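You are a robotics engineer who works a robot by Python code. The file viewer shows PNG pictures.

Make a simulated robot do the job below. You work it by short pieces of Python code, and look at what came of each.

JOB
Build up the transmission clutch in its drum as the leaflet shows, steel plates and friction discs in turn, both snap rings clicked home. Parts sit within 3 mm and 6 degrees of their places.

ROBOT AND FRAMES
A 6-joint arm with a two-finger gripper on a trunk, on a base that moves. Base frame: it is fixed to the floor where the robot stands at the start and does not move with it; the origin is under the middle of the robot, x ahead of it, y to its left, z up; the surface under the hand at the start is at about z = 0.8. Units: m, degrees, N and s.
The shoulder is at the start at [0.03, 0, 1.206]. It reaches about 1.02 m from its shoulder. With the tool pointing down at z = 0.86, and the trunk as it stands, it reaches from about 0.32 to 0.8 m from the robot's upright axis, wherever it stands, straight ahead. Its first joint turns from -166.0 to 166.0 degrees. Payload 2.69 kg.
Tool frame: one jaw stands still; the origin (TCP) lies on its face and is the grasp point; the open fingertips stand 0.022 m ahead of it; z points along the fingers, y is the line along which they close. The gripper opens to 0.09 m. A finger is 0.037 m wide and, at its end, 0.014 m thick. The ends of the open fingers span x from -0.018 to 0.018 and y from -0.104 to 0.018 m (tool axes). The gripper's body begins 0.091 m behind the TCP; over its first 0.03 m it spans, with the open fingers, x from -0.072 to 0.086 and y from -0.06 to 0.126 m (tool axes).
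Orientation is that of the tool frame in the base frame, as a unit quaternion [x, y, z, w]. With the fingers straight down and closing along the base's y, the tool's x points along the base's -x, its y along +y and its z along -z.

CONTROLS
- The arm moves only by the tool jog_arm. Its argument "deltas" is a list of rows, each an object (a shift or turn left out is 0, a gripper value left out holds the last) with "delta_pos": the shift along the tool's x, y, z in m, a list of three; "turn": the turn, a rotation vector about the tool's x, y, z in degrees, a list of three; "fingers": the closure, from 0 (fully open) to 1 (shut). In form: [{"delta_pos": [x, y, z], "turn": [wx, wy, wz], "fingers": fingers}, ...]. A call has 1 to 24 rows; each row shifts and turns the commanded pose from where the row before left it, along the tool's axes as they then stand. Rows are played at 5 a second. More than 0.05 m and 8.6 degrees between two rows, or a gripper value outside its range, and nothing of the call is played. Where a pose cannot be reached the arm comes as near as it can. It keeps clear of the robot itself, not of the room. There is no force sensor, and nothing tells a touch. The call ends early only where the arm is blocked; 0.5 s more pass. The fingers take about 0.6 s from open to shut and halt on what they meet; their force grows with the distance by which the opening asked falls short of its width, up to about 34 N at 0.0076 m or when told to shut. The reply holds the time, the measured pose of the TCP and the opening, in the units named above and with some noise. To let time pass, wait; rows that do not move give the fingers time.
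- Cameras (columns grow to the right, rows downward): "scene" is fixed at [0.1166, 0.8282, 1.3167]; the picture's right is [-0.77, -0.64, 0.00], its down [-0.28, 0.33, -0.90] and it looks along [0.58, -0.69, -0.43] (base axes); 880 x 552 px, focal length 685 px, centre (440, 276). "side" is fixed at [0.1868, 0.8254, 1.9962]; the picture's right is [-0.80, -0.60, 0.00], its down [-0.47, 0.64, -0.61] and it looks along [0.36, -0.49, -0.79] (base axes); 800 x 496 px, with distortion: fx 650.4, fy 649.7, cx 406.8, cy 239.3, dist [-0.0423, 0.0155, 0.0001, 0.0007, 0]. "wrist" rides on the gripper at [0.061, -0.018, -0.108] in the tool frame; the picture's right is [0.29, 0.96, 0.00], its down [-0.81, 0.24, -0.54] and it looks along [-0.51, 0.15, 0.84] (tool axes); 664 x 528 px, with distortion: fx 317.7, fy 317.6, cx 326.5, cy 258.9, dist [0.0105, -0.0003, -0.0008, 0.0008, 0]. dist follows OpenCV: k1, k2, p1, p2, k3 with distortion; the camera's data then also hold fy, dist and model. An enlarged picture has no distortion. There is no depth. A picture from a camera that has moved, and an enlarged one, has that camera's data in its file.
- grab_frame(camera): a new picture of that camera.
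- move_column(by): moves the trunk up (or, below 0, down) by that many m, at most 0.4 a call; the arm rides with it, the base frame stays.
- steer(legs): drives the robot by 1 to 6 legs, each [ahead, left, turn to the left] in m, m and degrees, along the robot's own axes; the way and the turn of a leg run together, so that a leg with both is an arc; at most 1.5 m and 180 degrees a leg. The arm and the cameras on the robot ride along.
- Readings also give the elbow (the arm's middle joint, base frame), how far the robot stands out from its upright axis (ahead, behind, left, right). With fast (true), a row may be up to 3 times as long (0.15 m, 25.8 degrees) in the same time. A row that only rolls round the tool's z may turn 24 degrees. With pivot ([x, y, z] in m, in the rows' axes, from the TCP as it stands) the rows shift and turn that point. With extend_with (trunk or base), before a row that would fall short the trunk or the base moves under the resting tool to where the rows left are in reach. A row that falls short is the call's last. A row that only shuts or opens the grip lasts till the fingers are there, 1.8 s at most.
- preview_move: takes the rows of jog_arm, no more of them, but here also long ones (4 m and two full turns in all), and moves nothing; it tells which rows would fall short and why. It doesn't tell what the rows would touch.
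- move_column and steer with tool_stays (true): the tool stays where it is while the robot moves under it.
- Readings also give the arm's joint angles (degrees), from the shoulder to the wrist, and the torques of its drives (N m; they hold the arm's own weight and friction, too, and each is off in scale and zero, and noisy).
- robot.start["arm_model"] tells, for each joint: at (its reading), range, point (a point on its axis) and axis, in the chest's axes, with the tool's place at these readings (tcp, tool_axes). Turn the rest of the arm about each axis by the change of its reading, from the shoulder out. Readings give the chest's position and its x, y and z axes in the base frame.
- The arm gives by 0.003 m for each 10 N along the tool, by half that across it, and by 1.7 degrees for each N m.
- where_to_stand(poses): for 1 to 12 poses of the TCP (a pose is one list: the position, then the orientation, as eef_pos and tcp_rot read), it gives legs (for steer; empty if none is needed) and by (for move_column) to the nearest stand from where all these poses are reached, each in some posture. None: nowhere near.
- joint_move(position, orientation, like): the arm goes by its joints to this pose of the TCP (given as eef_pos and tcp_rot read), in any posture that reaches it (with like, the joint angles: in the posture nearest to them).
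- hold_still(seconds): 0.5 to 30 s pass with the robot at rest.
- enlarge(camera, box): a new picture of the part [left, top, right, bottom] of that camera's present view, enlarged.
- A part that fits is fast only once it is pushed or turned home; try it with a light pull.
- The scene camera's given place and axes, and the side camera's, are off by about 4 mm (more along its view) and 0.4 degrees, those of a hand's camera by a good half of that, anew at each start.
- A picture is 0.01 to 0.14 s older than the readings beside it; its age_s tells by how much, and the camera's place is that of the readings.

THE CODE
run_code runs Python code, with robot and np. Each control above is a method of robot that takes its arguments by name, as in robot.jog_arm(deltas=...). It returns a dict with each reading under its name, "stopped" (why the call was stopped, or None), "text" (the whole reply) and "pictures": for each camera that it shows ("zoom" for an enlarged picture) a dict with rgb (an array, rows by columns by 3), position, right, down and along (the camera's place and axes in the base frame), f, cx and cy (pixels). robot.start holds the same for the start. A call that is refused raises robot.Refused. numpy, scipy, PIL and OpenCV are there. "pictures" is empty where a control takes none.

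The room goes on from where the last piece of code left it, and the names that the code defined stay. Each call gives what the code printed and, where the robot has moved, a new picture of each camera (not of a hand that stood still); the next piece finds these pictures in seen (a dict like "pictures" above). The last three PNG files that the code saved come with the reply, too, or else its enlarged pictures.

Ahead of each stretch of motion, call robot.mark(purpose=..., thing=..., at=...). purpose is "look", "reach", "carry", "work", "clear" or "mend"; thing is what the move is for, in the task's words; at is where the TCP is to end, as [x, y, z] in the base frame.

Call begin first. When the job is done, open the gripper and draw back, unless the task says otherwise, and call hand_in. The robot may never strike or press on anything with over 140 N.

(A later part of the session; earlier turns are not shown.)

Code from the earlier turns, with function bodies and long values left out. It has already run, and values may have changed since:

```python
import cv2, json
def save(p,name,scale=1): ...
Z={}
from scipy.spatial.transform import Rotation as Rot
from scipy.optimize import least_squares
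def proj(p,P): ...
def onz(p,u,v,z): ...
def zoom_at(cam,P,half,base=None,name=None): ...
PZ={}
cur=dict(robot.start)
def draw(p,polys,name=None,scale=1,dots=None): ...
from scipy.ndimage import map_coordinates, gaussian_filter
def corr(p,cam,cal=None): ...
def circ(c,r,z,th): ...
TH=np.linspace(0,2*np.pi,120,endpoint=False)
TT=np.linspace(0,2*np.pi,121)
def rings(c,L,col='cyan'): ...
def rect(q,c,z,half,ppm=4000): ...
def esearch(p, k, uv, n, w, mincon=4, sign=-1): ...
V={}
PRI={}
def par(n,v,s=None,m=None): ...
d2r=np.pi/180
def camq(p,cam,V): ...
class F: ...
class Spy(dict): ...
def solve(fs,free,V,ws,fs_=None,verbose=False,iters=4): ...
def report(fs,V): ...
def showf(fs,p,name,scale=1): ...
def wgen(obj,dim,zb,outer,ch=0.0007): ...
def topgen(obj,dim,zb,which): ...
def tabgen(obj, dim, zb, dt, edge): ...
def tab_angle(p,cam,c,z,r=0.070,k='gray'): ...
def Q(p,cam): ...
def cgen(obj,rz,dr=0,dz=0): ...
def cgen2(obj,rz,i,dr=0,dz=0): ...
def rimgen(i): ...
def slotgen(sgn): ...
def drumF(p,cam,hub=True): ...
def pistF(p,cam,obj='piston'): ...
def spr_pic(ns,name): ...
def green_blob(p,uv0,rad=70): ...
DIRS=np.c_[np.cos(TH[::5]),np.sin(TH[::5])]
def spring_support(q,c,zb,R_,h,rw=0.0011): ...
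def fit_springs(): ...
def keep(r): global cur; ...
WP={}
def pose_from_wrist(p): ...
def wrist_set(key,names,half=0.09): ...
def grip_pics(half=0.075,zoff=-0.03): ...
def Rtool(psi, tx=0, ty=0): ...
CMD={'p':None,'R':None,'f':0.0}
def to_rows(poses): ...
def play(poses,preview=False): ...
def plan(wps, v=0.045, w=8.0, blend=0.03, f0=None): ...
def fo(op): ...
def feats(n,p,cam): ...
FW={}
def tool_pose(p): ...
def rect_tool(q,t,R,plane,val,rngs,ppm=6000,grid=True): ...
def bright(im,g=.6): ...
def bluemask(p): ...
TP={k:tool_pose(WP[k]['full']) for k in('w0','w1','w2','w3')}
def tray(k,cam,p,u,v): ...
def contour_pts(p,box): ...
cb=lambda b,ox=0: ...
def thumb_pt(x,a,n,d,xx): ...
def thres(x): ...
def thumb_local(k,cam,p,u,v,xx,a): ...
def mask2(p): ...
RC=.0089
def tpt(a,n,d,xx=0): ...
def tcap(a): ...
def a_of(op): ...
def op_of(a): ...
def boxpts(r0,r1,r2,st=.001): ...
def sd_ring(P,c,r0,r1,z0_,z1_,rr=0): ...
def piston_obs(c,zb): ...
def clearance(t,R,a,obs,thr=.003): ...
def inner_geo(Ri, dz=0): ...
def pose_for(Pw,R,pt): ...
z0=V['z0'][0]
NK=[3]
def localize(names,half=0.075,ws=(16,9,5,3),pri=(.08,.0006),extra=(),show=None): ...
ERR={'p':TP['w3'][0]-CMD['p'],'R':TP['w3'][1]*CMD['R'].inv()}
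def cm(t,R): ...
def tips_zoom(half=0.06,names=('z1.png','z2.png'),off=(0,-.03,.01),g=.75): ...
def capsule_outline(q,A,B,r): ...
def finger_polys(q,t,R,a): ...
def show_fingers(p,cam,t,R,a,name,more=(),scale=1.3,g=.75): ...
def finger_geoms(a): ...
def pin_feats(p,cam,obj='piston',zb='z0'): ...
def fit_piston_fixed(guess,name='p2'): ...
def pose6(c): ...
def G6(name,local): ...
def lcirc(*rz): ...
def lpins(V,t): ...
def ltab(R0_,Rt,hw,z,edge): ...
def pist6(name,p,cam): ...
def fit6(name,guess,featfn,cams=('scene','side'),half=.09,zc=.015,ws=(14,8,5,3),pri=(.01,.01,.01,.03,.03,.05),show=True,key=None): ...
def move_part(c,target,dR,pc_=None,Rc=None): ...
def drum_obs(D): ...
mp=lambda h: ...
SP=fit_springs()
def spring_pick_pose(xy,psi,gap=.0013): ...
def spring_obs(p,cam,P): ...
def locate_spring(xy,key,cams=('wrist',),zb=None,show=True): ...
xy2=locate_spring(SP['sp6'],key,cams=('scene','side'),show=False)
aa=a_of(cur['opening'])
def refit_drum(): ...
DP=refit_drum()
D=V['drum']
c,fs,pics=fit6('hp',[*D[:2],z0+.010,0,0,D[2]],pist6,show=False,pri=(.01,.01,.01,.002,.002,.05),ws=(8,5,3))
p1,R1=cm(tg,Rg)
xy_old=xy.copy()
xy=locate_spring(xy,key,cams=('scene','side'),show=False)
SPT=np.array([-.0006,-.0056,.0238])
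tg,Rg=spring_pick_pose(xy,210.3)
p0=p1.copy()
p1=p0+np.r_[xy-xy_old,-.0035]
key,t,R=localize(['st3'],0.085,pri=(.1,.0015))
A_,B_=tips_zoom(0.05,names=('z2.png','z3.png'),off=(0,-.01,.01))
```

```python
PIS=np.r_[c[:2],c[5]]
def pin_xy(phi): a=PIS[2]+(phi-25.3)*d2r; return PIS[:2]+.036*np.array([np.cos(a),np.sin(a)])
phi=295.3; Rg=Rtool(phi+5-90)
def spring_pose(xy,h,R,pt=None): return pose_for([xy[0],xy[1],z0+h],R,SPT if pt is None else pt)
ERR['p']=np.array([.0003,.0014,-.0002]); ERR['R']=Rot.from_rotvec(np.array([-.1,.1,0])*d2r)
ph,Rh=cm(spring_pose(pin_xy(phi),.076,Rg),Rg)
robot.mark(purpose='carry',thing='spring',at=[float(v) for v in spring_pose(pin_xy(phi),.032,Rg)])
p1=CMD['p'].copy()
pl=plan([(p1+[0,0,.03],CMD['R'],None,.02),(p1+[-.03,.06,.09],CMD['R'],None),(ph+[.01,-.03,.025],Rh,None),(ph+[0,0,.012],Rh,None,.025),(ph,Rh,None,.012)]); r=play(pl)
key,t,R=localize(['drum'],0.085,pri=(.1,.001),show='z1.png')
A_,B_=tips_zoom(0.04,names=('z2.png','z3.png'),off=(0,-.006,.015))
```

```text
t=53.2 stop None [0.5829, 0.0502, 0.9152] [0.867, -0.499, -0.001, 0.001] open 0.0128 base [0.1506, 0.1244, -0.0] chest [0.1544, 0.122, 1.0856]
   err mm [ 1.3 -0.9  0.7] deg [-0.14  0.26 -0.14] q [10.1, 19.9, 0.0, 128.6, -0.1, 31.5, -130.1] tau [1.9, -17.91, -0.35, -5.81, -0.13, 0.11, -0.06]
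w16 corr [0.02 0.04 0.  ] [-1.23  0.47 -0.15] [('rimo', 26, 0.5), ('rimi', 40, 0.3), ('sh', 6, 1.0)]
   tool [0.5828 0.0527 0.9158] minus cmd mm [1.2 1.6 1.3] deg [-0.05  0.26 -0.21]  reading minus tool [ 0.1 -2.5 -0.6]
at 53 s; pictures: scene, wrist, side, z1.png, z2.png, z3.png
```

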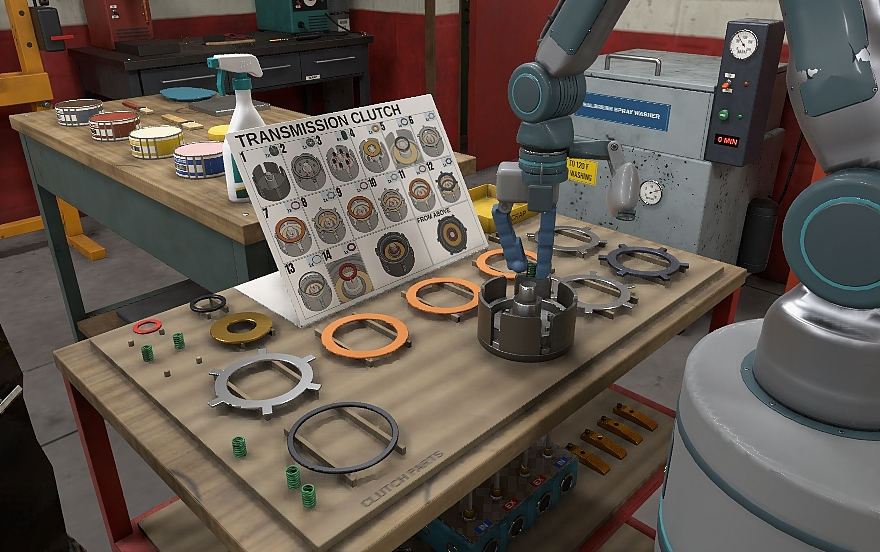

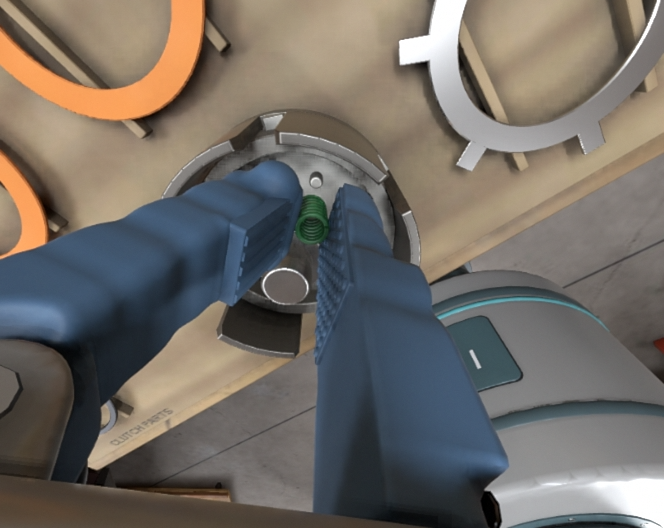

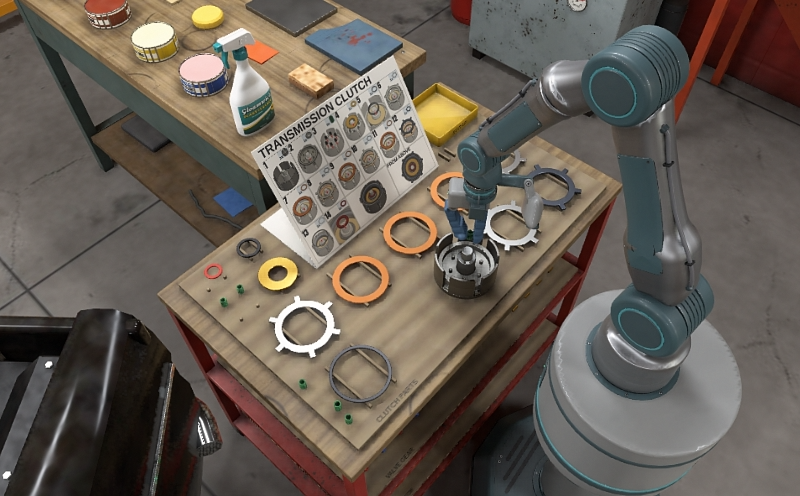

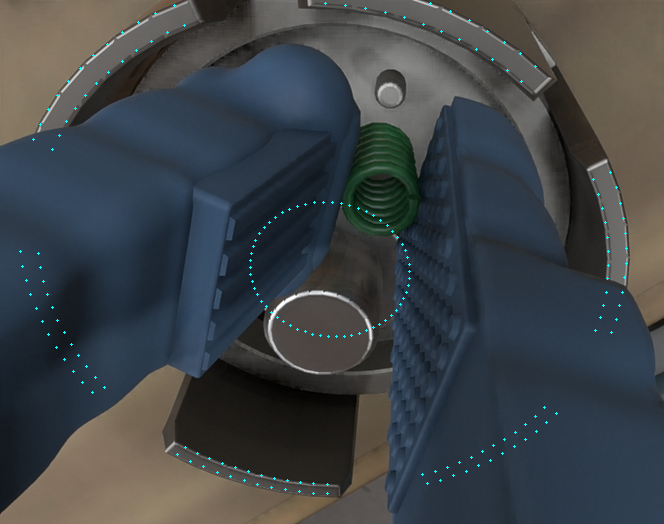

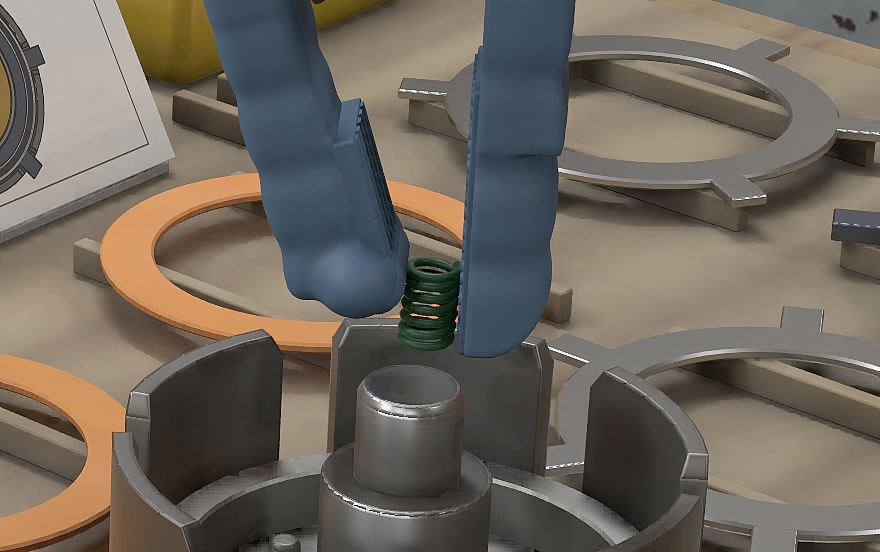

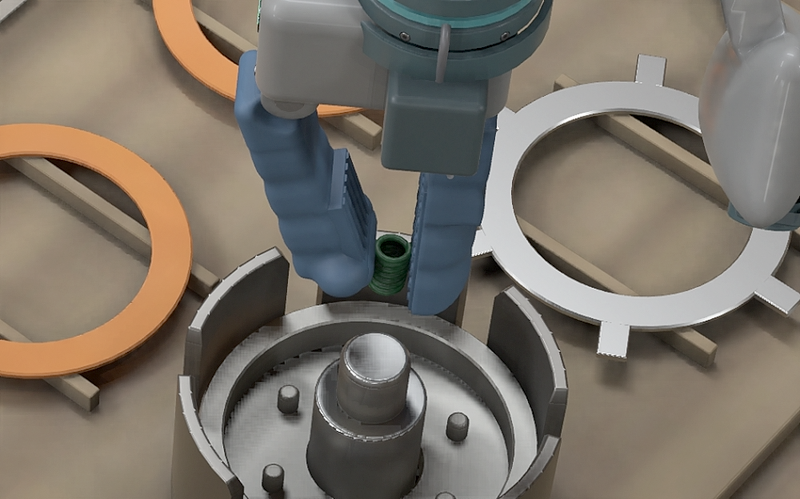

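```python
def spring_support6(q,x,R_=.007,h=.0205,rw=.0011):
    Rr=Rot.from_rotvec([x[3],x[4],0]); P=x[:3]+Rr.apply(np.vstack([circ((0,0),R_-rw,rw,TH[::2]),circ((0,0),R_-rw,h-rw,TH[::2])])); uv=proj(q,P)
    s=uv@DIRS.T; k=s.argmax(0); return s.max(0)+rw*q['f']/((P[k]-q['position'])@q['along'])
def spring_in_hand(key,cams=('wrist','scene','side'),guess=None):
    t,R=TP[key]; Pb=t+R.apply(SPT) if guess is None else guess; P=Pb+[0,0,.01]; obs=[]
    for cam in cams:
        if cam=='wrist': p=zoom_at('wrist',P,.02,base=WP[key]['full']); p['pk']=key
        else: p=zoom_at(cam,P,.03)
        try:
            q,s=spring_obs(p,cam,P)
            if np.abs(s-spring_support6(q,np.r_[Pb,0,0])).max()<.007*q['f']/((P-q['position'])@q['along']): obs.append((q,s,cam))
            else: print('skip',cam)
        except ValueError: print('none',cam)
    def f(x):
        o=[]
        for q,s,cam in obs:
            e=(spring_support6(q,x)-s)/(q['f']/((P-q['position'])@q['along'])*1e-3); o.append(np.where(e>0,e*.6,e))
        return np.r_[np.concatenate(o),(x[:3]-Pb)*100,x[3:]*2]
    s=least_squares(f,np.r_[Pb,0,0],x_scale=[1e-3]*3+[.05]*2,loss='cauchy',f_scale=.2); x=s.x
    ims=[]
    for q,_,cam in obs:
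        Rr=Rot.from_rotvec([x[3],x[4],0]); q2=dict(q); q2['rgb']=bright(q['rgb']); im=np.array(draw(q2,[(x[:3]+Rr.apply(circ((0,0),.007,z,TT)),'cyan') for z in(.001,.0195)]))
        uv=proj(q,P)[0]; w=int(.02*q['f']/((P-q['position'])@q['along'])); ims.append(cv2.resize(cv2.getRectSubPix(im,(2*w,2*w),tuple(map(float,uv))),(400,400)))
    save(np.hstack(ims),'z1.png')
    loc=R.inv().apply(x[:3]-t); print('spring bottom',x[:3],'h %.1f'%((x[2]-z0)*1000),'in tool',(loc*1000).round(1),'tilt',(x[3:]/d2r).round(1),'in tool',(R.inv().apply([x[3],x[4],0])/d2r).round(1),[c for _,_,c in obs])
    return x,loc
def see_pin(key,xy,name='z2.png'):
    P=np.r_[xy,z0+.029]; p=zoom_at('wrist',P,.02,base=WP[key]['full']); p['pk']=key; par('pin',xy,.003)
    f=F(p,'wrist',lambda V,t:circ(V['pin'],V['rpin'][0],z0+.0288,t)[None],TH[::3],'lum',1,mincon=4); par('rpin',.0026,.0005)
    solve([f],['pin'],V,(14,8)); solve([f],['pin','rpin'],V,(8,5,4)); q=dict(Q(p,'wrist')); q['rgb']=bright(p['rgb'],.8)
    draw(q,rings(V['pin'],[(V['rpin'][0],z0+.0288),(.004,z0+.027),(.004,z0+.020)]),name); print('pin',V['pin'],'vs model mm',((V['pin']-xy)*1000).round(2),V['rpin'],int(f.ok.sum())); return V['pin'].copy()
x,loc=spring_in_hand(key); pxy=see_pin(key,pin_xy(phi))
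print('spring-pin mm',(x[:2]-pxy)*1000)
```

```text
spring bottom [0.5892 0.0555 0.891 ] h 76.5 in tool [ 0.8 -6.9 24.7] tilt [ 2.5 -2.8] in tool [ 3.7 -0.8 -0. ] ['wrist', 'scene', 'side']
pin [0.5871 0.0549] vs model mm [ 0.59 -0.93] [0.0028] 8
spring-pin mm [2.1088 0.6335]
at 53 s; pictures: z1.png, z2.png
```

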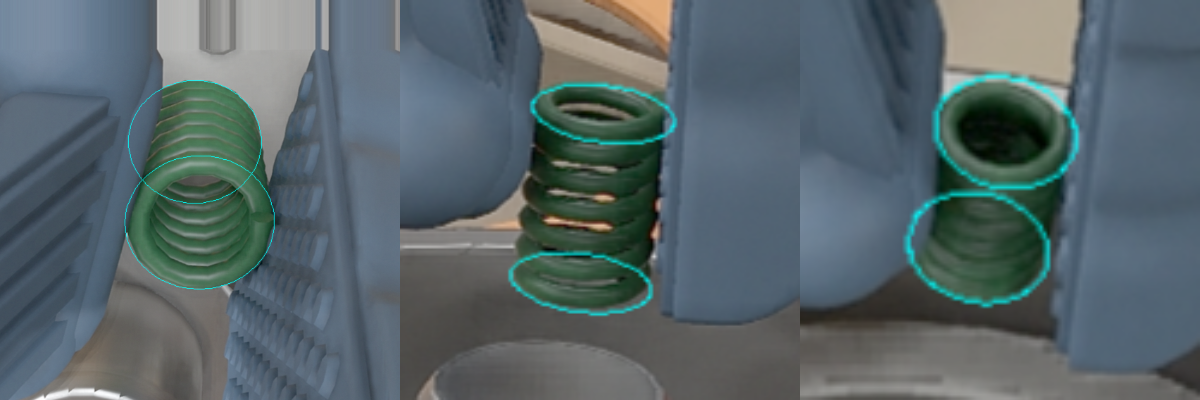

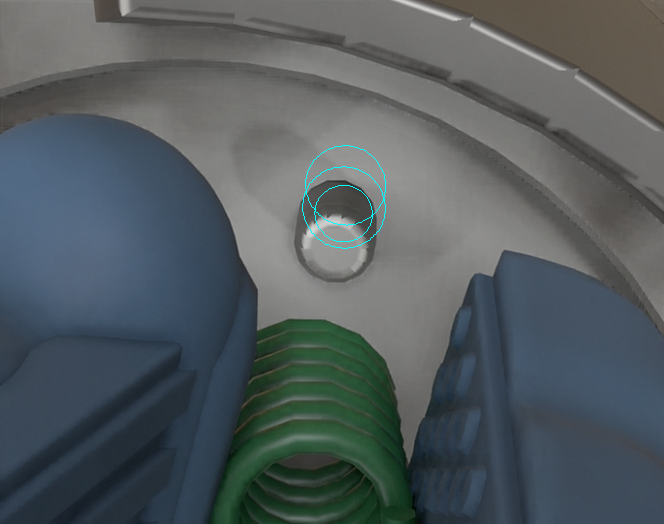

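```python
pw=WP[key]['drum']; ps,pd_=DP
def pin_outline(name):
    # whole silhouette of each pin against the floor: base circle, shoulder and top
    def loc_(V,t):
        k=np.floor(t); s=(t-k)*2*np.pi; a=np.pi/6+k*np.pi/3
        return np.stack([np.c_[.036*np.cos(a)+r*np.cos(s),.036*np.sin(a)+r*np.sin(s),np.full(len(t),z)] for r,z in((.004,.010),(.004,.017),(.0034,.0184),(.0024,.019))])
    return G6(name,loc_)
TPIN2=(np.arange(6)[:,None]+np.linspace(.02,.98,24)[None]).ravel()
pz=zoom_at('wrist',np.r_[pin_xy(phi),z0+.029],.035,base=WP[key]['full']); pz['pk']=key
for h0 in(.0125,):
    par('hp',[D[0],D[1],z0+h0,0,0,D[2]],(.01,.01,.01,.001,.001,.05))
    fs=pist6('hp',pd_,'side')+pist6('hp',ps,'scene')[:2]+[F(pz,'wrist',pin_outline('hp'),TPIN2,'dark',1,mincon=4,tag='pinw'),F(pd_,'side',pin_outline('hp'),TPIN2,'dark',1,mincon=8,tag='pins'),F(ps,'scene',pin_outline('hp'),TPIN2,'dark',1,mincon=8,tag='pins')]+pist6('hp',pz,'wrist')[:2]
    solve(fs,['hp'],V,(12,8,5,3,3)); c=V['hp'].copy(); print((c[:2]-D[:2])*1000,(c[2]-z0)*1000,c[5]/d2r); report(fs,V)
def showb(fs,p,name,scale=1.4,g=.7):
    q=dict(p); q['rgb']=bright(p['rgb'],g); dots=[]
    for f in fs:
        if f.p is p: f.assoc(V,3); dots+=[(f.uv,'cyan')]
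    return draw(q,[],name,scale,dots)
showb(fs,pz,'z1.png');showb(fs,pd_,'z2.png');showb(fs,ps,'z3.png')
```

```text
[-0.5982 -0.8554] 12.063891671030834 25.458188389164082
pwo side 74 / 120 med 0.00 mad 0.25
pwi side 85 / 120 med -0.00 mad 0.25
pho side 40 / 60 med 0.00 mad 0.25
pins side 60 / 72 med -0.25 mad 0.75
pwo scene 37 / 120 med 0.00 mad 0.25
pwi scene 29 / 120 med -0.00 mad 0.25
pinw wrist 24 / 144 med 0.51 mad 0.63
pins side 95 / 144 med 0.00 mad 0.25
pins scene 31 / 144 med -0.50 mad 0.50
pwo wrist 2 / 120 med 0.39 mad 0.39
pwi wrist 26 / 120 med 0.23 mad 0.25
at 53 s; pictures: z1.png, z2.png, z3.png
```

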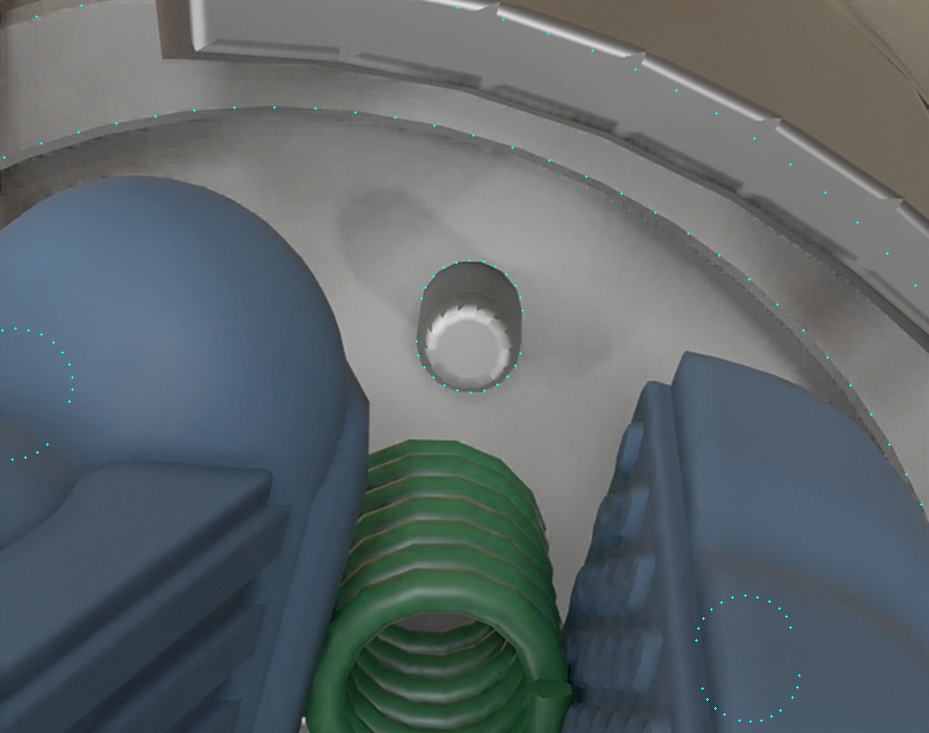

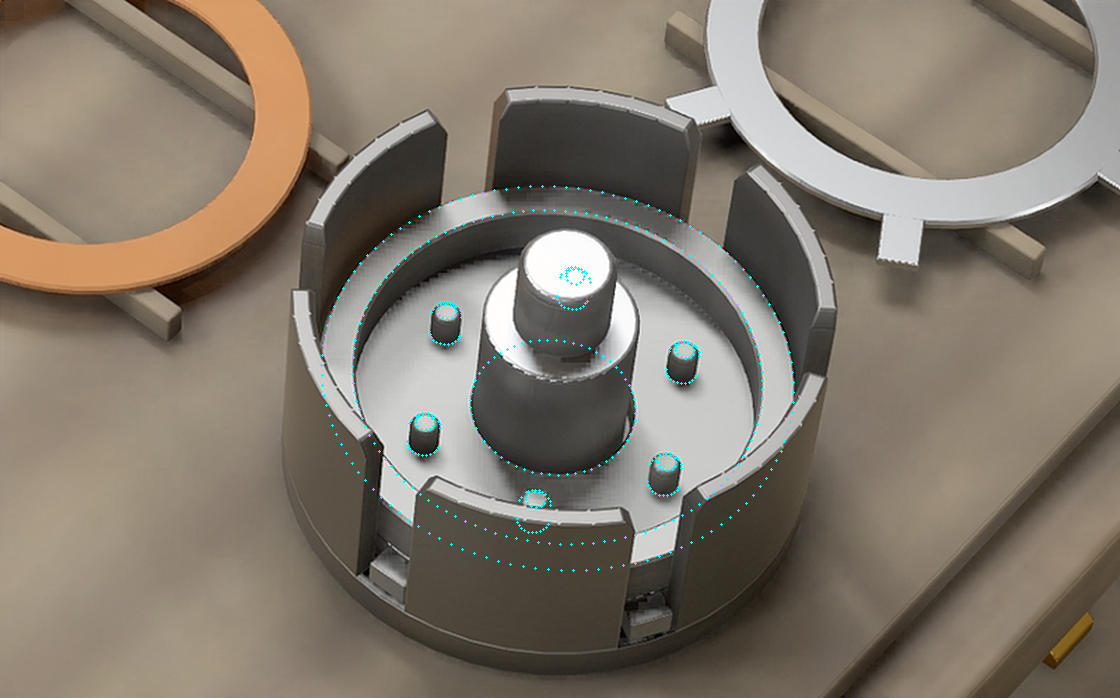

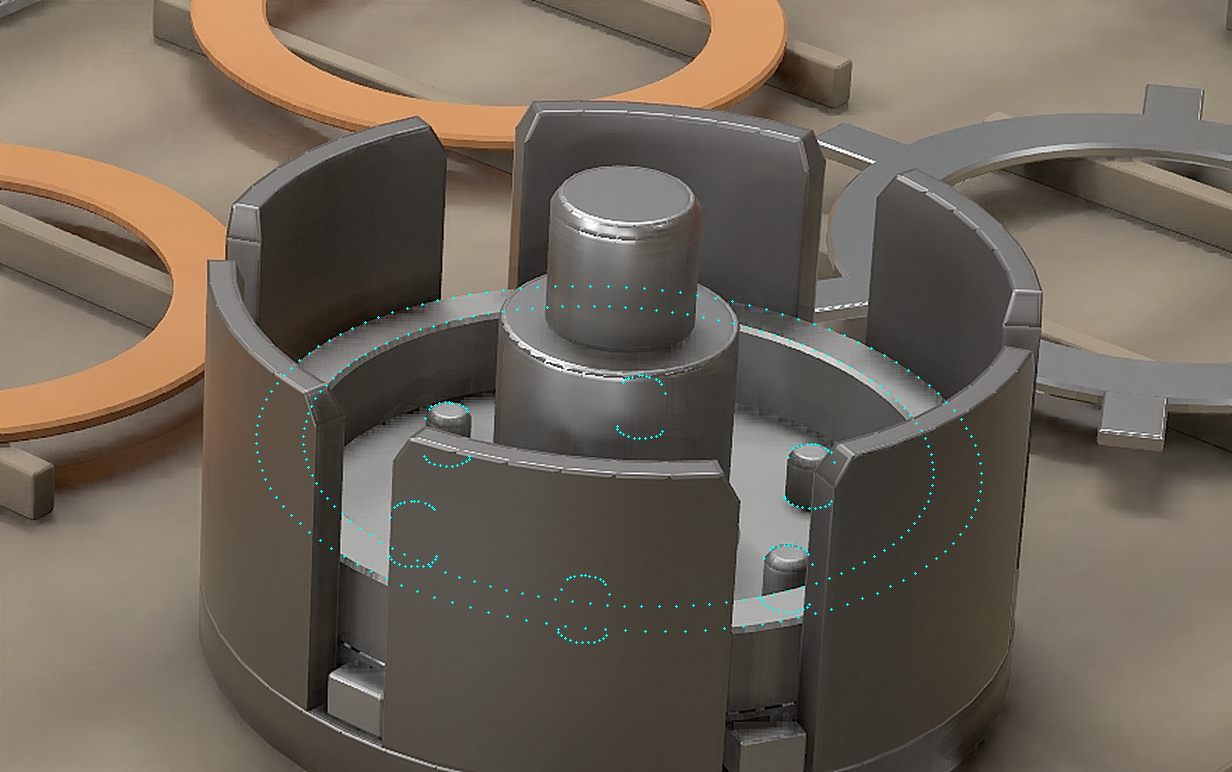

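```python
PIS=np.r_[c[:2],c[5]]; par('pis6',c); HP=c[2]-z0
def localize_drum(extra=None,ws=(14,8,5,3),show=None,pri=(.1,.0012),half=.075,rim=True,piston=True):
    NK[0]+=1; key='w%d'%NK[0]; W=wrist_set(key,['drum'],half); PRI[key]=(np.zeros(6),np.array([pri[0]*d2r]*3+[pri[1]]*3)); p=W['drum']
    fs=drumF(p,'wrist',False)+[F(p,'wrist',cgen('drum','dhubw'),TH[::2],'lum',1,mincon=10,tag='hub')]
    if piston: fs+=pist6('pis6',p,'wrist')[1:2]+[F(p,'wrist',pin_outline('pis6'),TPIN2,'dark',1,mincon=4,tag='pin')]
    if extra: fs+=extra(p)
    for f in fs: mask_feature(f)
    solve(fs,[key],V,ws); FW[key]=fs
    print(key,'corr',(V[key][:3]/d2r).round(2),(V[key][3:]*1000).round(2),[(f.tag,int(f.ok.sum()),round(float(np.median(np.abs(f.res(V)))),1)) for f in fs if f.ok.sum()])
    t,R=tool_pose(W['full']); TP[key]=(t,R); ERR['p']=t-CMD['p']; ERR['R']=R*CMD['R'].inv()
    print('   tool',t,'minus cmd mm',(ERR['p']*1000).round(1),'deg',(ERR['R'].as_rotvec()/d2r).round(2))
    if show: showb(fs,p,show)
    return key,t,R
def occl(p):
    if '_occ' not in p:
        a=gaussian_filter(p['rgb'].astype(np.float32),(1,1,0)); s=a.sum(-1)+15
        m=(((a[...,2]-a[...,0])/s>0.09)&((a[...,2]-a[...,1])/s>0.04))|((a[...,1]-a[...,0])/s>0.045)&(a[...,1]>a[...,2]*1.12)
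        p['_occ']=cv2.dilate(cv2.morphologyEx(m.astype(np.uint8),cv2.MORPH_OPEN,np.ones((5,5),np.uint8)),np.ones((9,9),np.uint8))>0
    return p['_occ']
def mask_feature(f):
    base=f.assoc
    def assoc(V,w):
        base(V,w); m=occl(f.p); H,W=m.shape
        for P in(f.uv,f.e): f.ok&=~m[np.clip(P[:,1].astype(int),0,H-1),np.clip(P[:,0].astype(int),0,W-1)]
    f.assoc=assoc; return f
par('dhubw',[.0122,.0838],.001)
f=mask_feature(F(pw,'wrist',cgen('drum','dhubw'),TH[::2],'lum',1,mincon=10)); PRI['dhubw']=(V['dhubw'].copy(),np.array([.001,.0007])); solve([f],['dhubw'],V,(6,4,3)); print(V['dhubw']); report([f],V)
pxy=pin_xy(phi); d=np.r_[pxy-x[:2],0]; print(d*1000); pc_=CMD['p'].copy(); Rc=CMD['R']; hs=x[2]-z0
r=play([(pc_+d+[0,0,h-hs],Rc,None) for h in(.073,.062,.048,.039,.035)])
key,t,R=localize_drum(show='z2.png')
x,_=spring_in_hand(key,cams=('wrist','side'),guess=t+R.apply(loc)); xs=t+R.apply(loc)
print('spring-pin mm',(x[:2]-pxy)*1000,(xs[:2]-pxy)*1000,'h',(xs[2]-z0)*1000,clearance(t,R,a_of(.0128)+1.5,drum_obs(D)))
```

```text
[0.0119 0.0838]
 wrist 32 / 60 med 0.23 mad 0.39
[-3.5044  1.8366  0.    ]
t=54.5 stop None [0.5769, 0.0521, 0.8745] [0.866, -0.5, 0.0, 0.0] open 0.0128 base [0.1507, 0.1243, -0.0] chest [0.1549, 0.1218, 1.0857]
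   err mm [-1.2 -0.8  1.5] deg [-0.1  0.1 -0.3] q [10.1, 24.9, 0.0, 130.4, -0.1, 24.6, -129.9] tau [1.2, -18.61, 0.02, -2.59, -0.22, 0.8, -0.14]
w17 corr [0.01 0.01 0.  ] [-0.29  0.26 -0.6 ] [('rimo', 8, 0.8), ('rimi', 13, 2.2), ('hub', 37, 0.5)]
   tool [0.5787 0.0521 0.8741] minus cmd mm [ 0.5 -0.8  1.1] deg [-0.17  0.27 -0.41]
skip side
spring bottom [0.5848 0.0548 0.8491] h 34.6 in tool [ 0.8 -6.8 25. ] tilt [ 2.1 -2.5] in tool [ 3.2 -0.6 -0. ] ['wrist']
spring-pin mm [-0.8442 -2.52  ] [-0.6846 -2.4533] h 34.87867880127127 {'fcap-wall': 2.4, 'tcap-wall': 2.5, 'tcap-hub': -1.8}
at 55 s; pictures: scene, wrist, side, z2.png, z1.png
```

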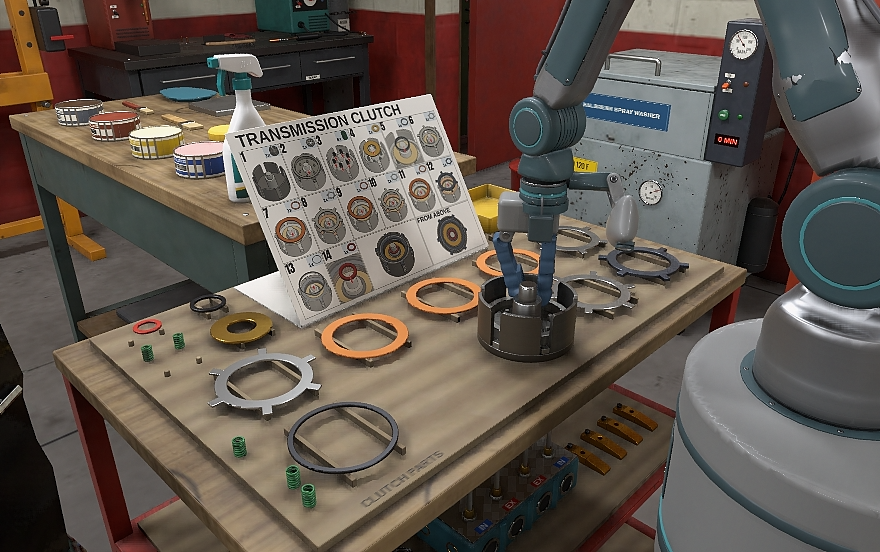

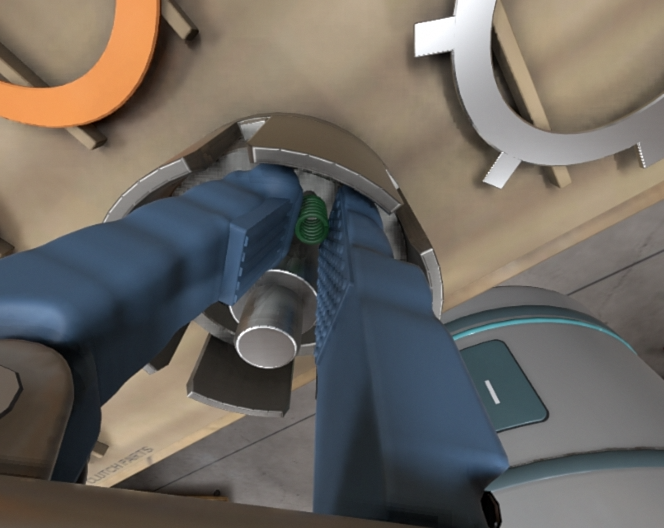

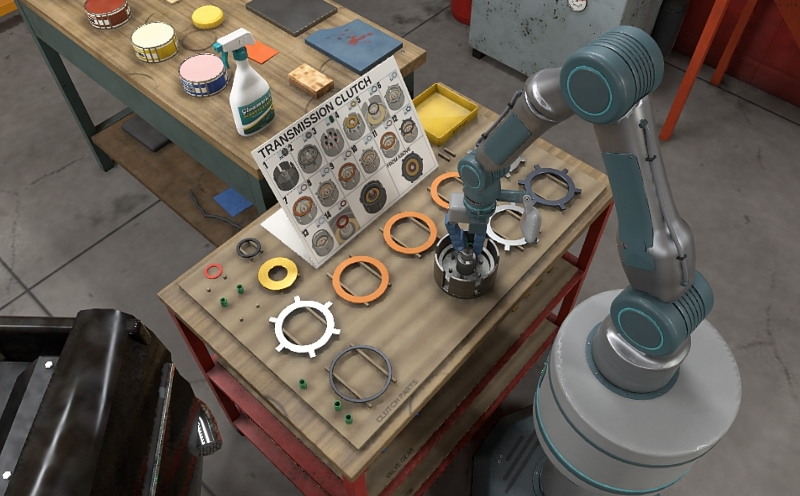

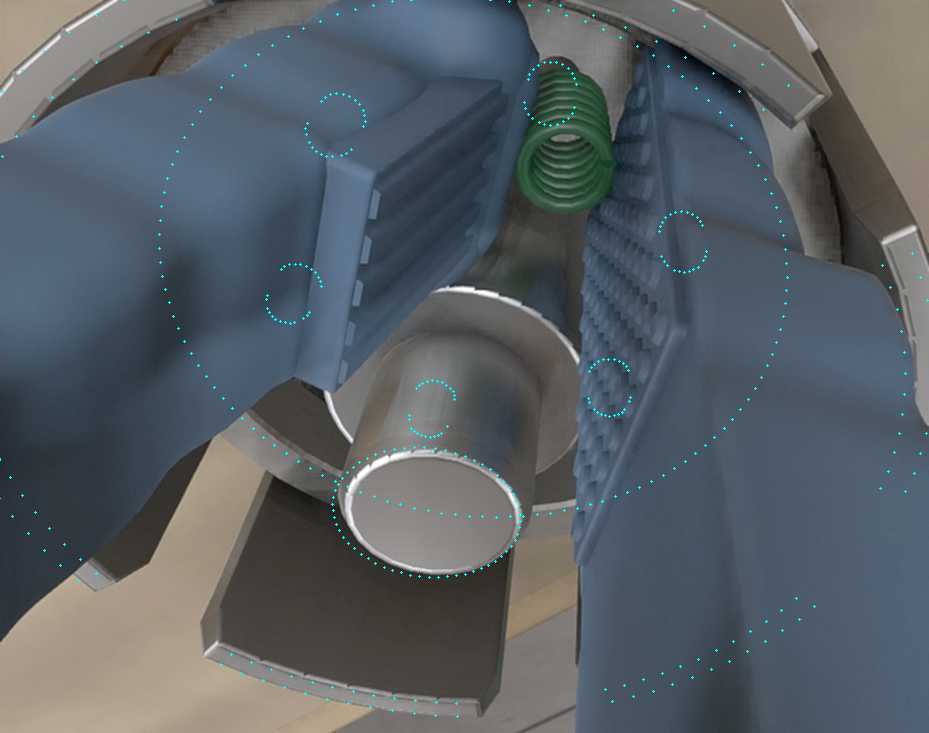

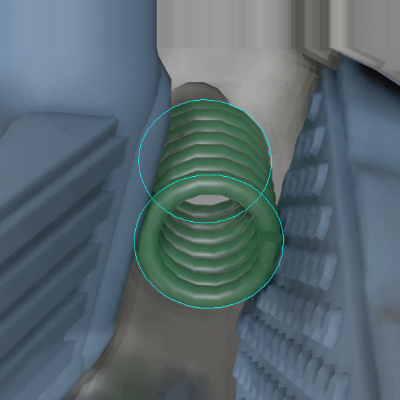

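```python
ONTABLE=['fr1','fr2','fr3','st1','st2','st3','press','snapB','gold','snapS','red']
def in_view(base,n,z=None,margin=-20):
    P=np.r_[V[n][:2],z0+.012]; c_=(P-base['position'])@base['along']
    if c_<.08: return False
    u,v=proj(base,P)[0]; return margin<u<664-margin and margin<v<528-margin and np.linalg.norm(P-base['position'])<.42
def thumb_feats(p,cam,key,a):
    # outline of the thumb's round tip and of the fixed pad, tied to the wrist picture's pose correction
    base=WP[key]['full']
    def tp(V): return pose_from_wrist(corr(base,'wrist',V[key]))
    t,R=tp(V); q=Q(p,cam); ex=np.array([1,0,0.]); W=lambda P:t+R.apply(P)
    pts=capsule_outline(q,W(tcap(a)-.0136*ex),W(tcap(a)+.0136*ex),RC)[:-1]; return pts
def localize_drum(show=None,pri=(.08,.0015),ws=(24,14,8,5,3),piston=True,extra=None,key=None,drum=True):
    if key is None:
        NK[0]+=1; key='w%d'%NK[0]; W=wrist_set(key,['drum'] if drum else [],.11)
    else:
        W=WP[key]; V[key][:]=0; W['drum']=zoom_at('wrist',np.r_[V['drum'][:2],z0+.05],.11,base=W['full']); W['drum']['pk']=key
    PRI[key]=(np.zeros(6),np.array([pri[0]*d2r]*3+[pri[1]]*3)); fs=[]
    for n in ONTABLE:
        if in_view(W['full'],n):
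            W[n]=zoom_at('wrist',np.r_[V[n][:2],z0+.012],.1,base=W['full']); W[n]['pk']=key; fs+=feats(n,W[n],'wrist')
    for f in fs: mask_feature(f)
    if fs: solve(fs,[key],V,ws[:3])
    if drum:
        p=W['drum']; fd=drumF(p,'wrist',False)+[F(p,'wrist',cgen('drum','dhubw'),TH[::2],'lum',1,mincon=10,tag='hub')]
        if piston: fd+=pist6('pis6',p,'wrist')[1:2]+[F(p,'wrist',pin_outline('pis6'),TPIN2,'dark',1,mincon=4,tag='pin')]
        if extra: fd+=extra(p)
        for f in fd: mask_feature(f)
        fs+=fd
    solve(fs,[key],V,ws[2:]); FW[key]=fs
    print(key,'corr',(V[key][:3]/d2r).round(2),(V[key][3:]*1000).round(2),[(f.tag,int(f.ok.sum()),round(float(np.median(np.abs(f.res(V)))),1)) for f in fs if f.ok.sum()>5])
    t,R=tool_pose(W['full']); TP[key]=(t,R); ERR['p']=t-CMD['p']; ERR['R']=R*CMD['R'].inv()
    print('   tool',t,'minus cmd mm',(ERR['p']*1000).round(1),'deg',(ERR['R'].as_rotvec()/d2r).round(2))
    if show and drum: showb(fs,W['drum'],show)
    return key,t,R
key,t,R=localize_drum(show='z2.png',key=key)
xs=t+R.apply(loc); print('spring-pin mm',(xs[:2]-pxy)*1000,'h',(xs[2]-z0)*1000,clearance(t,R,a_of(.0128)+1.0,drum_obs(D),.006))
A_,B_=tips_zoom(0.05,names=None,off=(0,-.01,0)); aa=a_of(cur['opening'])+1.0
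show_fingers(A_,'scene',t,R,aa,'z1.png');show_fingers(B_,'side',t,R,aa,'z3.png',scale=1.5)
```

```text
w17 corr [0.   0.   0.03] [-1.41  0.93  0.15] [('st2o', 31, 0.3), ('st2i', 43, 0.3), ('st2t0', 12, 1.6), ('st2t1', 8, 0.5), ('st2t2', 8, 0.3), ('rimo', 34, 0.6), ('rimi', 26, 1.4), ('hub', 32, 0.5), ('pwi', 9, 0.9)]
   tool [0.5787 0.0536 0.8738] minus cmd mm [0.6 0.7 0.9] deg [-0.16  0.25 -0.38]
spring-pin mm [-0.6109 -0.987 ] h 34.59767691980742 {'fpad-hub': 5.0, 'fbody-wall': 5.2, 'fcap-wall': 3.9, 'tpad-hub': 3.6, 'tbody-wall': 4.8, 'tbody-hub': 4.7, 'tcap-wall': 3.7, 'tcap-hub': -3.0}
at 55 s; pictures: z2.png, z1.png, z3.png
```

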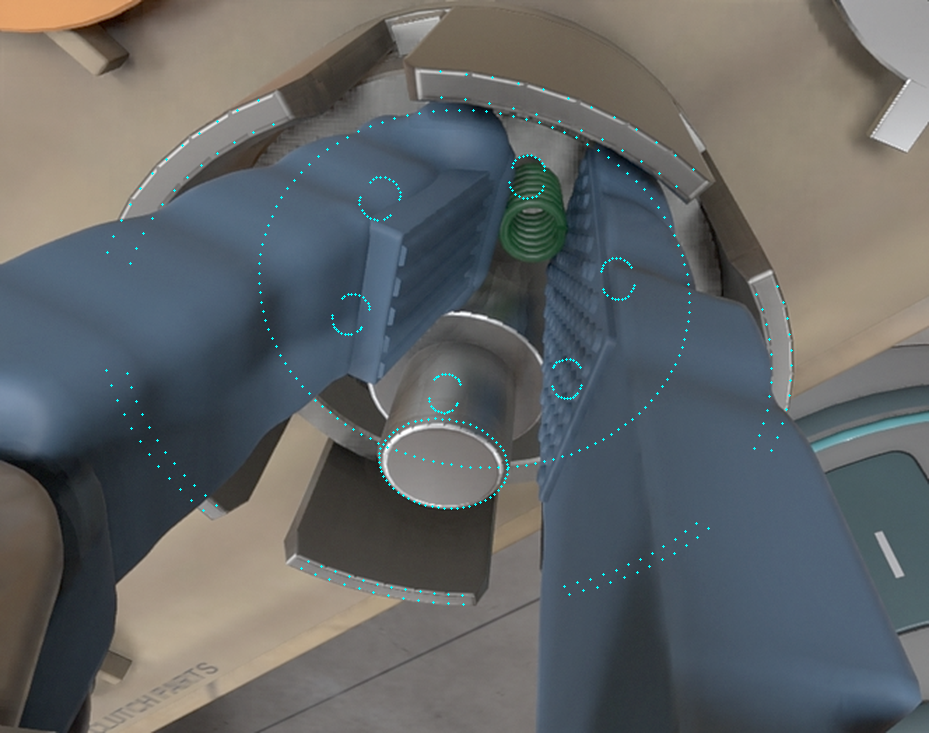

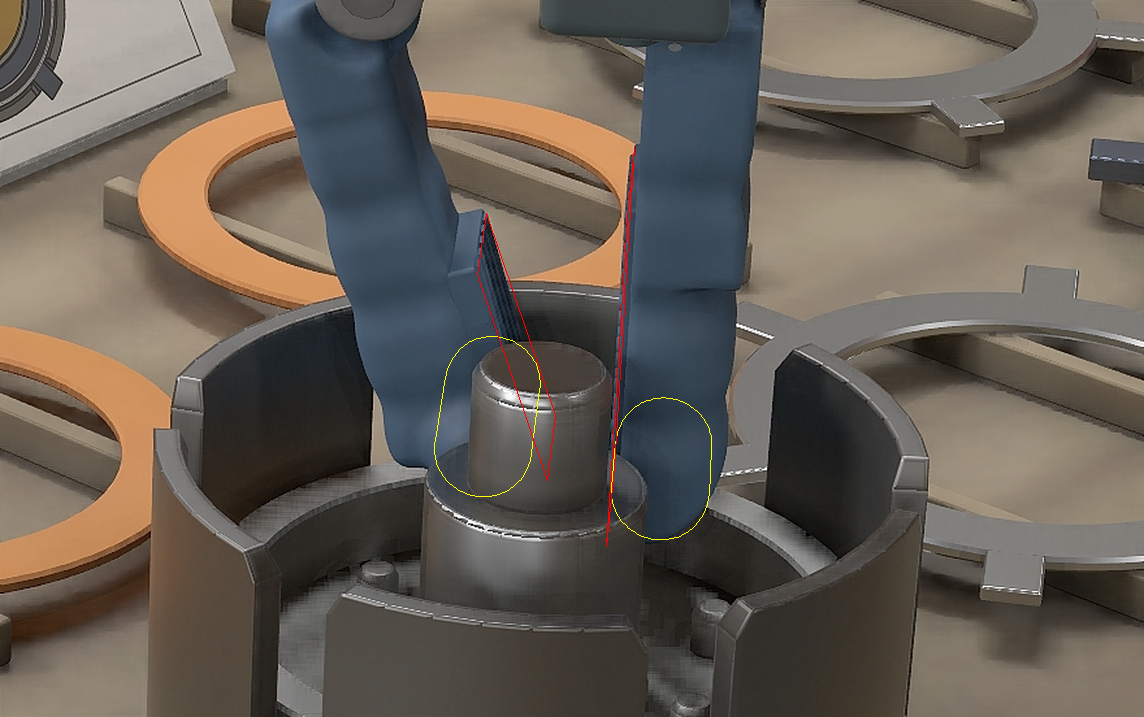

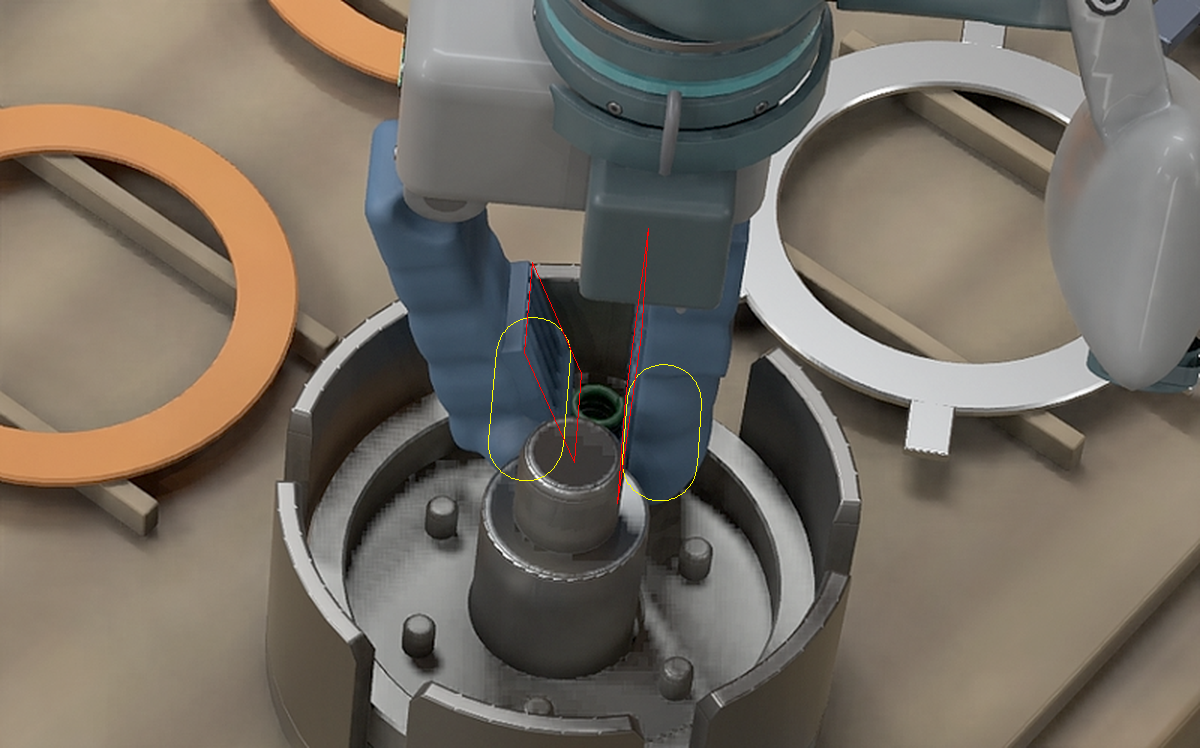

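```python
rad=np.array([np.cos(phi*d2r),np.sin(phi*d2r)]); e=pxy-xs[:2]; d=np.r_[e-rad*(e@rad),-.0012]; pc_=CMD['p']+d; Rc=CMD['R']
r=play([(pc_,Rc,None),(pc_,Rc,None)])
key,t,R=localize_drum()
xs=t+R.apply(loc); print('spring-pin mm',(xs[:2]-pxy)*1000,'h',(xs[2]-z0)*1000)
if np.linalg.norm(xs[:2]-pxy)<.0012:
    robot.mark(purpose='clear',thing='spring',at=[float(v) for v in pc_+[0,0,.06]])
    r=play([(pc_,Rc,fo(.0172))])
    save(bright(zoom_at('wrist',np.r_[pxy,z0+.035],.025,base=robot.grab_frame(camera='wrist')['pictures']['wrist'])['rgb']),'z1.png')
```

```text
t=55.1 stop None [0.5795, 0.0529, 0.8725] [0.867, -0.499, -0.001, 0.001] open 0.0122 base [0.1506, 0.1243, -0.0] chest [0.1546, 0.122, 1.0856]
   err mm [ 0.5 -0.4  0.7] deg [-0.14  0.26 -0.14] q [9.9, 25.3, 0.0, 130.1, -0.2, 24.7, -129.8] tau [2.32, -19.01, -0.39, -3.98, -0.01, 0.11, -0.14]
w18 corr [ 0.    0.   -0.01] [-0.66 -0.25  0.11] [('st2o', 31, 0.0), ('st2i', 38, 0.1), ('st2t0', 12, 1.7), ('st2t1', 8, 1.1), ('st2t2', 8, 0.3), ('rimo', 34, 0.3), ('rimi', 20, 0.3), ('hub', 30, 1.2), ('pwi', 16, 2.2)]
   tool [0.5796 0.0547 0.8727] minus cmd mm [0.6 1.4 0.9] deg [-0.09  0.25 -0.17]
spring-pin mm [0.2411 0.2019] h 33.46988986606026
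t=55.9 stop None [0.5797, 0.0533, 0.8722] [0.867, -0.499, -0.001, 0.001] open 0.0169 base [0.1506, 0.1244, -0.0] chest [0.1545, 0.122, 1.0856]
   err mm [ 0.7 -0.   0.4] deg [-0.14  0.26 -0.14] q [9.9, 25.4, 0.0, 130.0, -0.1, 24.7, -129.8] tau [1.59, -19.26, 0.07, -4.88, -0.11, 0.07, -0.11]
at 56 s; pictures: scene, wrist, side, z1.png
```

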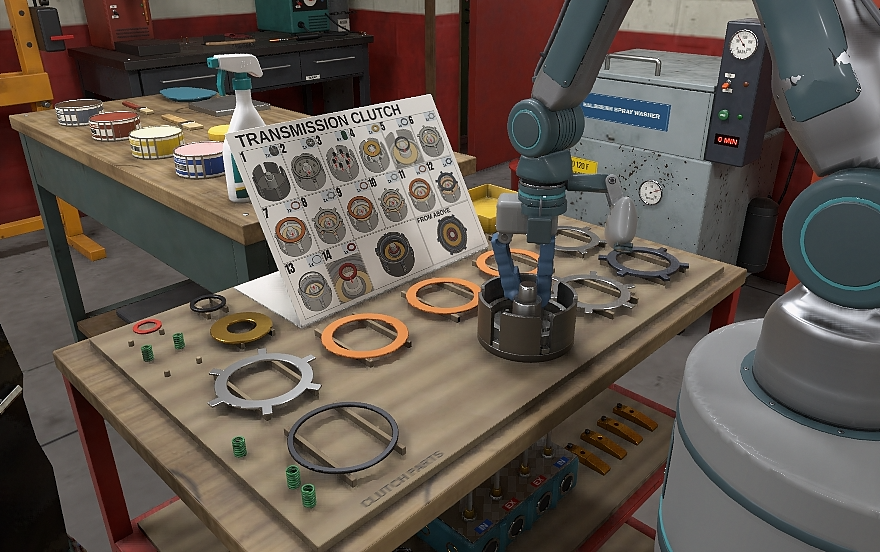

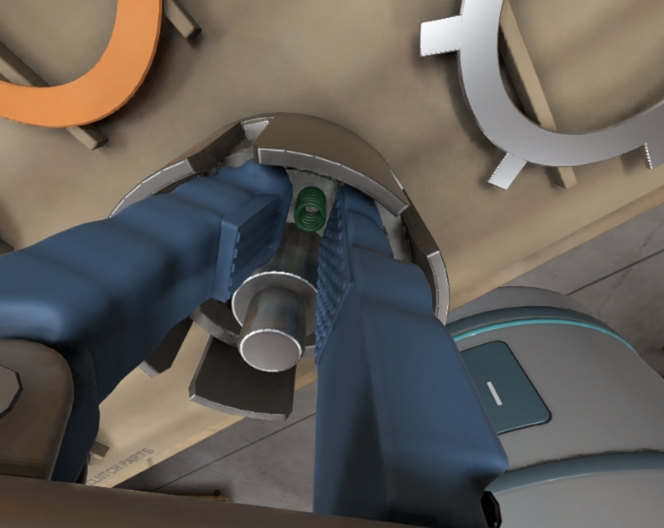

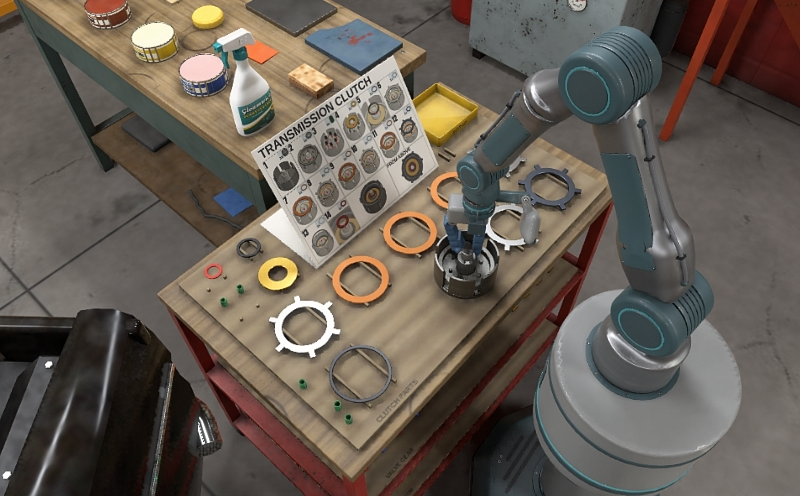

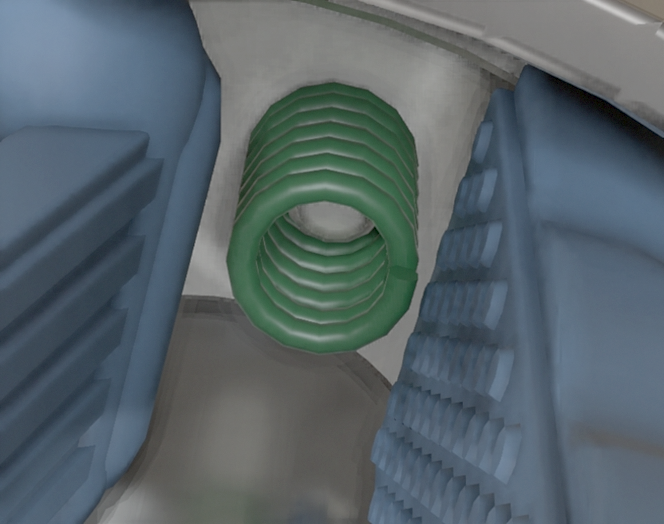

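```python
TA=25.3*d2r-np.pi/6   # table heading
def sd_box(P,c,ang,hx,hy,zb,zt):
    d=P[:,:2]-c; u=np.abs(d@[np.cos(ang),np.sin(ang)])-hx; v=np.abs(d@[-np.sin(ang),np.cos(ang)])-hy; w=np.maximum(zb-P[:,2],P[:,2]-zt); q=np.c_[u,v,w]
    return np.linalg.norm(np.maximum(q,0),axis=1)+np.minimum(q.max(1),0)
# rail and peg places from the start pictures
for n in('snapB','fr1','st1','gold','snapS','press'):
    im=rect(Q(PZ[n,'side'],'side'),V[n],z0+.0102,.09,2400); im=cv2.warpAffine(im,cv2.getRotationMatrix2D((216,216),-TA/d2r,1),(432,432))
    for k in range(-8,9): cv2.line(im,(216+24*k,0),(216+24*k,8 if k%5 else 20),(0,255,255),1); cv2.line(im,(0,216+24*k),(8 if k%5 else 20,216+24*k),(0,255,255),1)
    Z['r'+n]=bright(im,.8)
save(np.vstack([np.hstack([Z['r'+n] for n in('snapB','fr1','st1')]),np.hstack([Z['r'+n] for n in('gold','snapS','press')])]),'z1.png')
pegs=[onz(Q(Z['left'],'scene'),u,v,z0+.008)[:2] for u,v in[(103,306),(253,249),(279,452),(435,388)]]; print(pegs)
```

```text
[array([0.9844, 0.4622]), array([0.9813, 0.4173]), array([0.8759, 0.4711]), array([0.8718, 0.4266])]
at 56 s; pictures: z1.png
```

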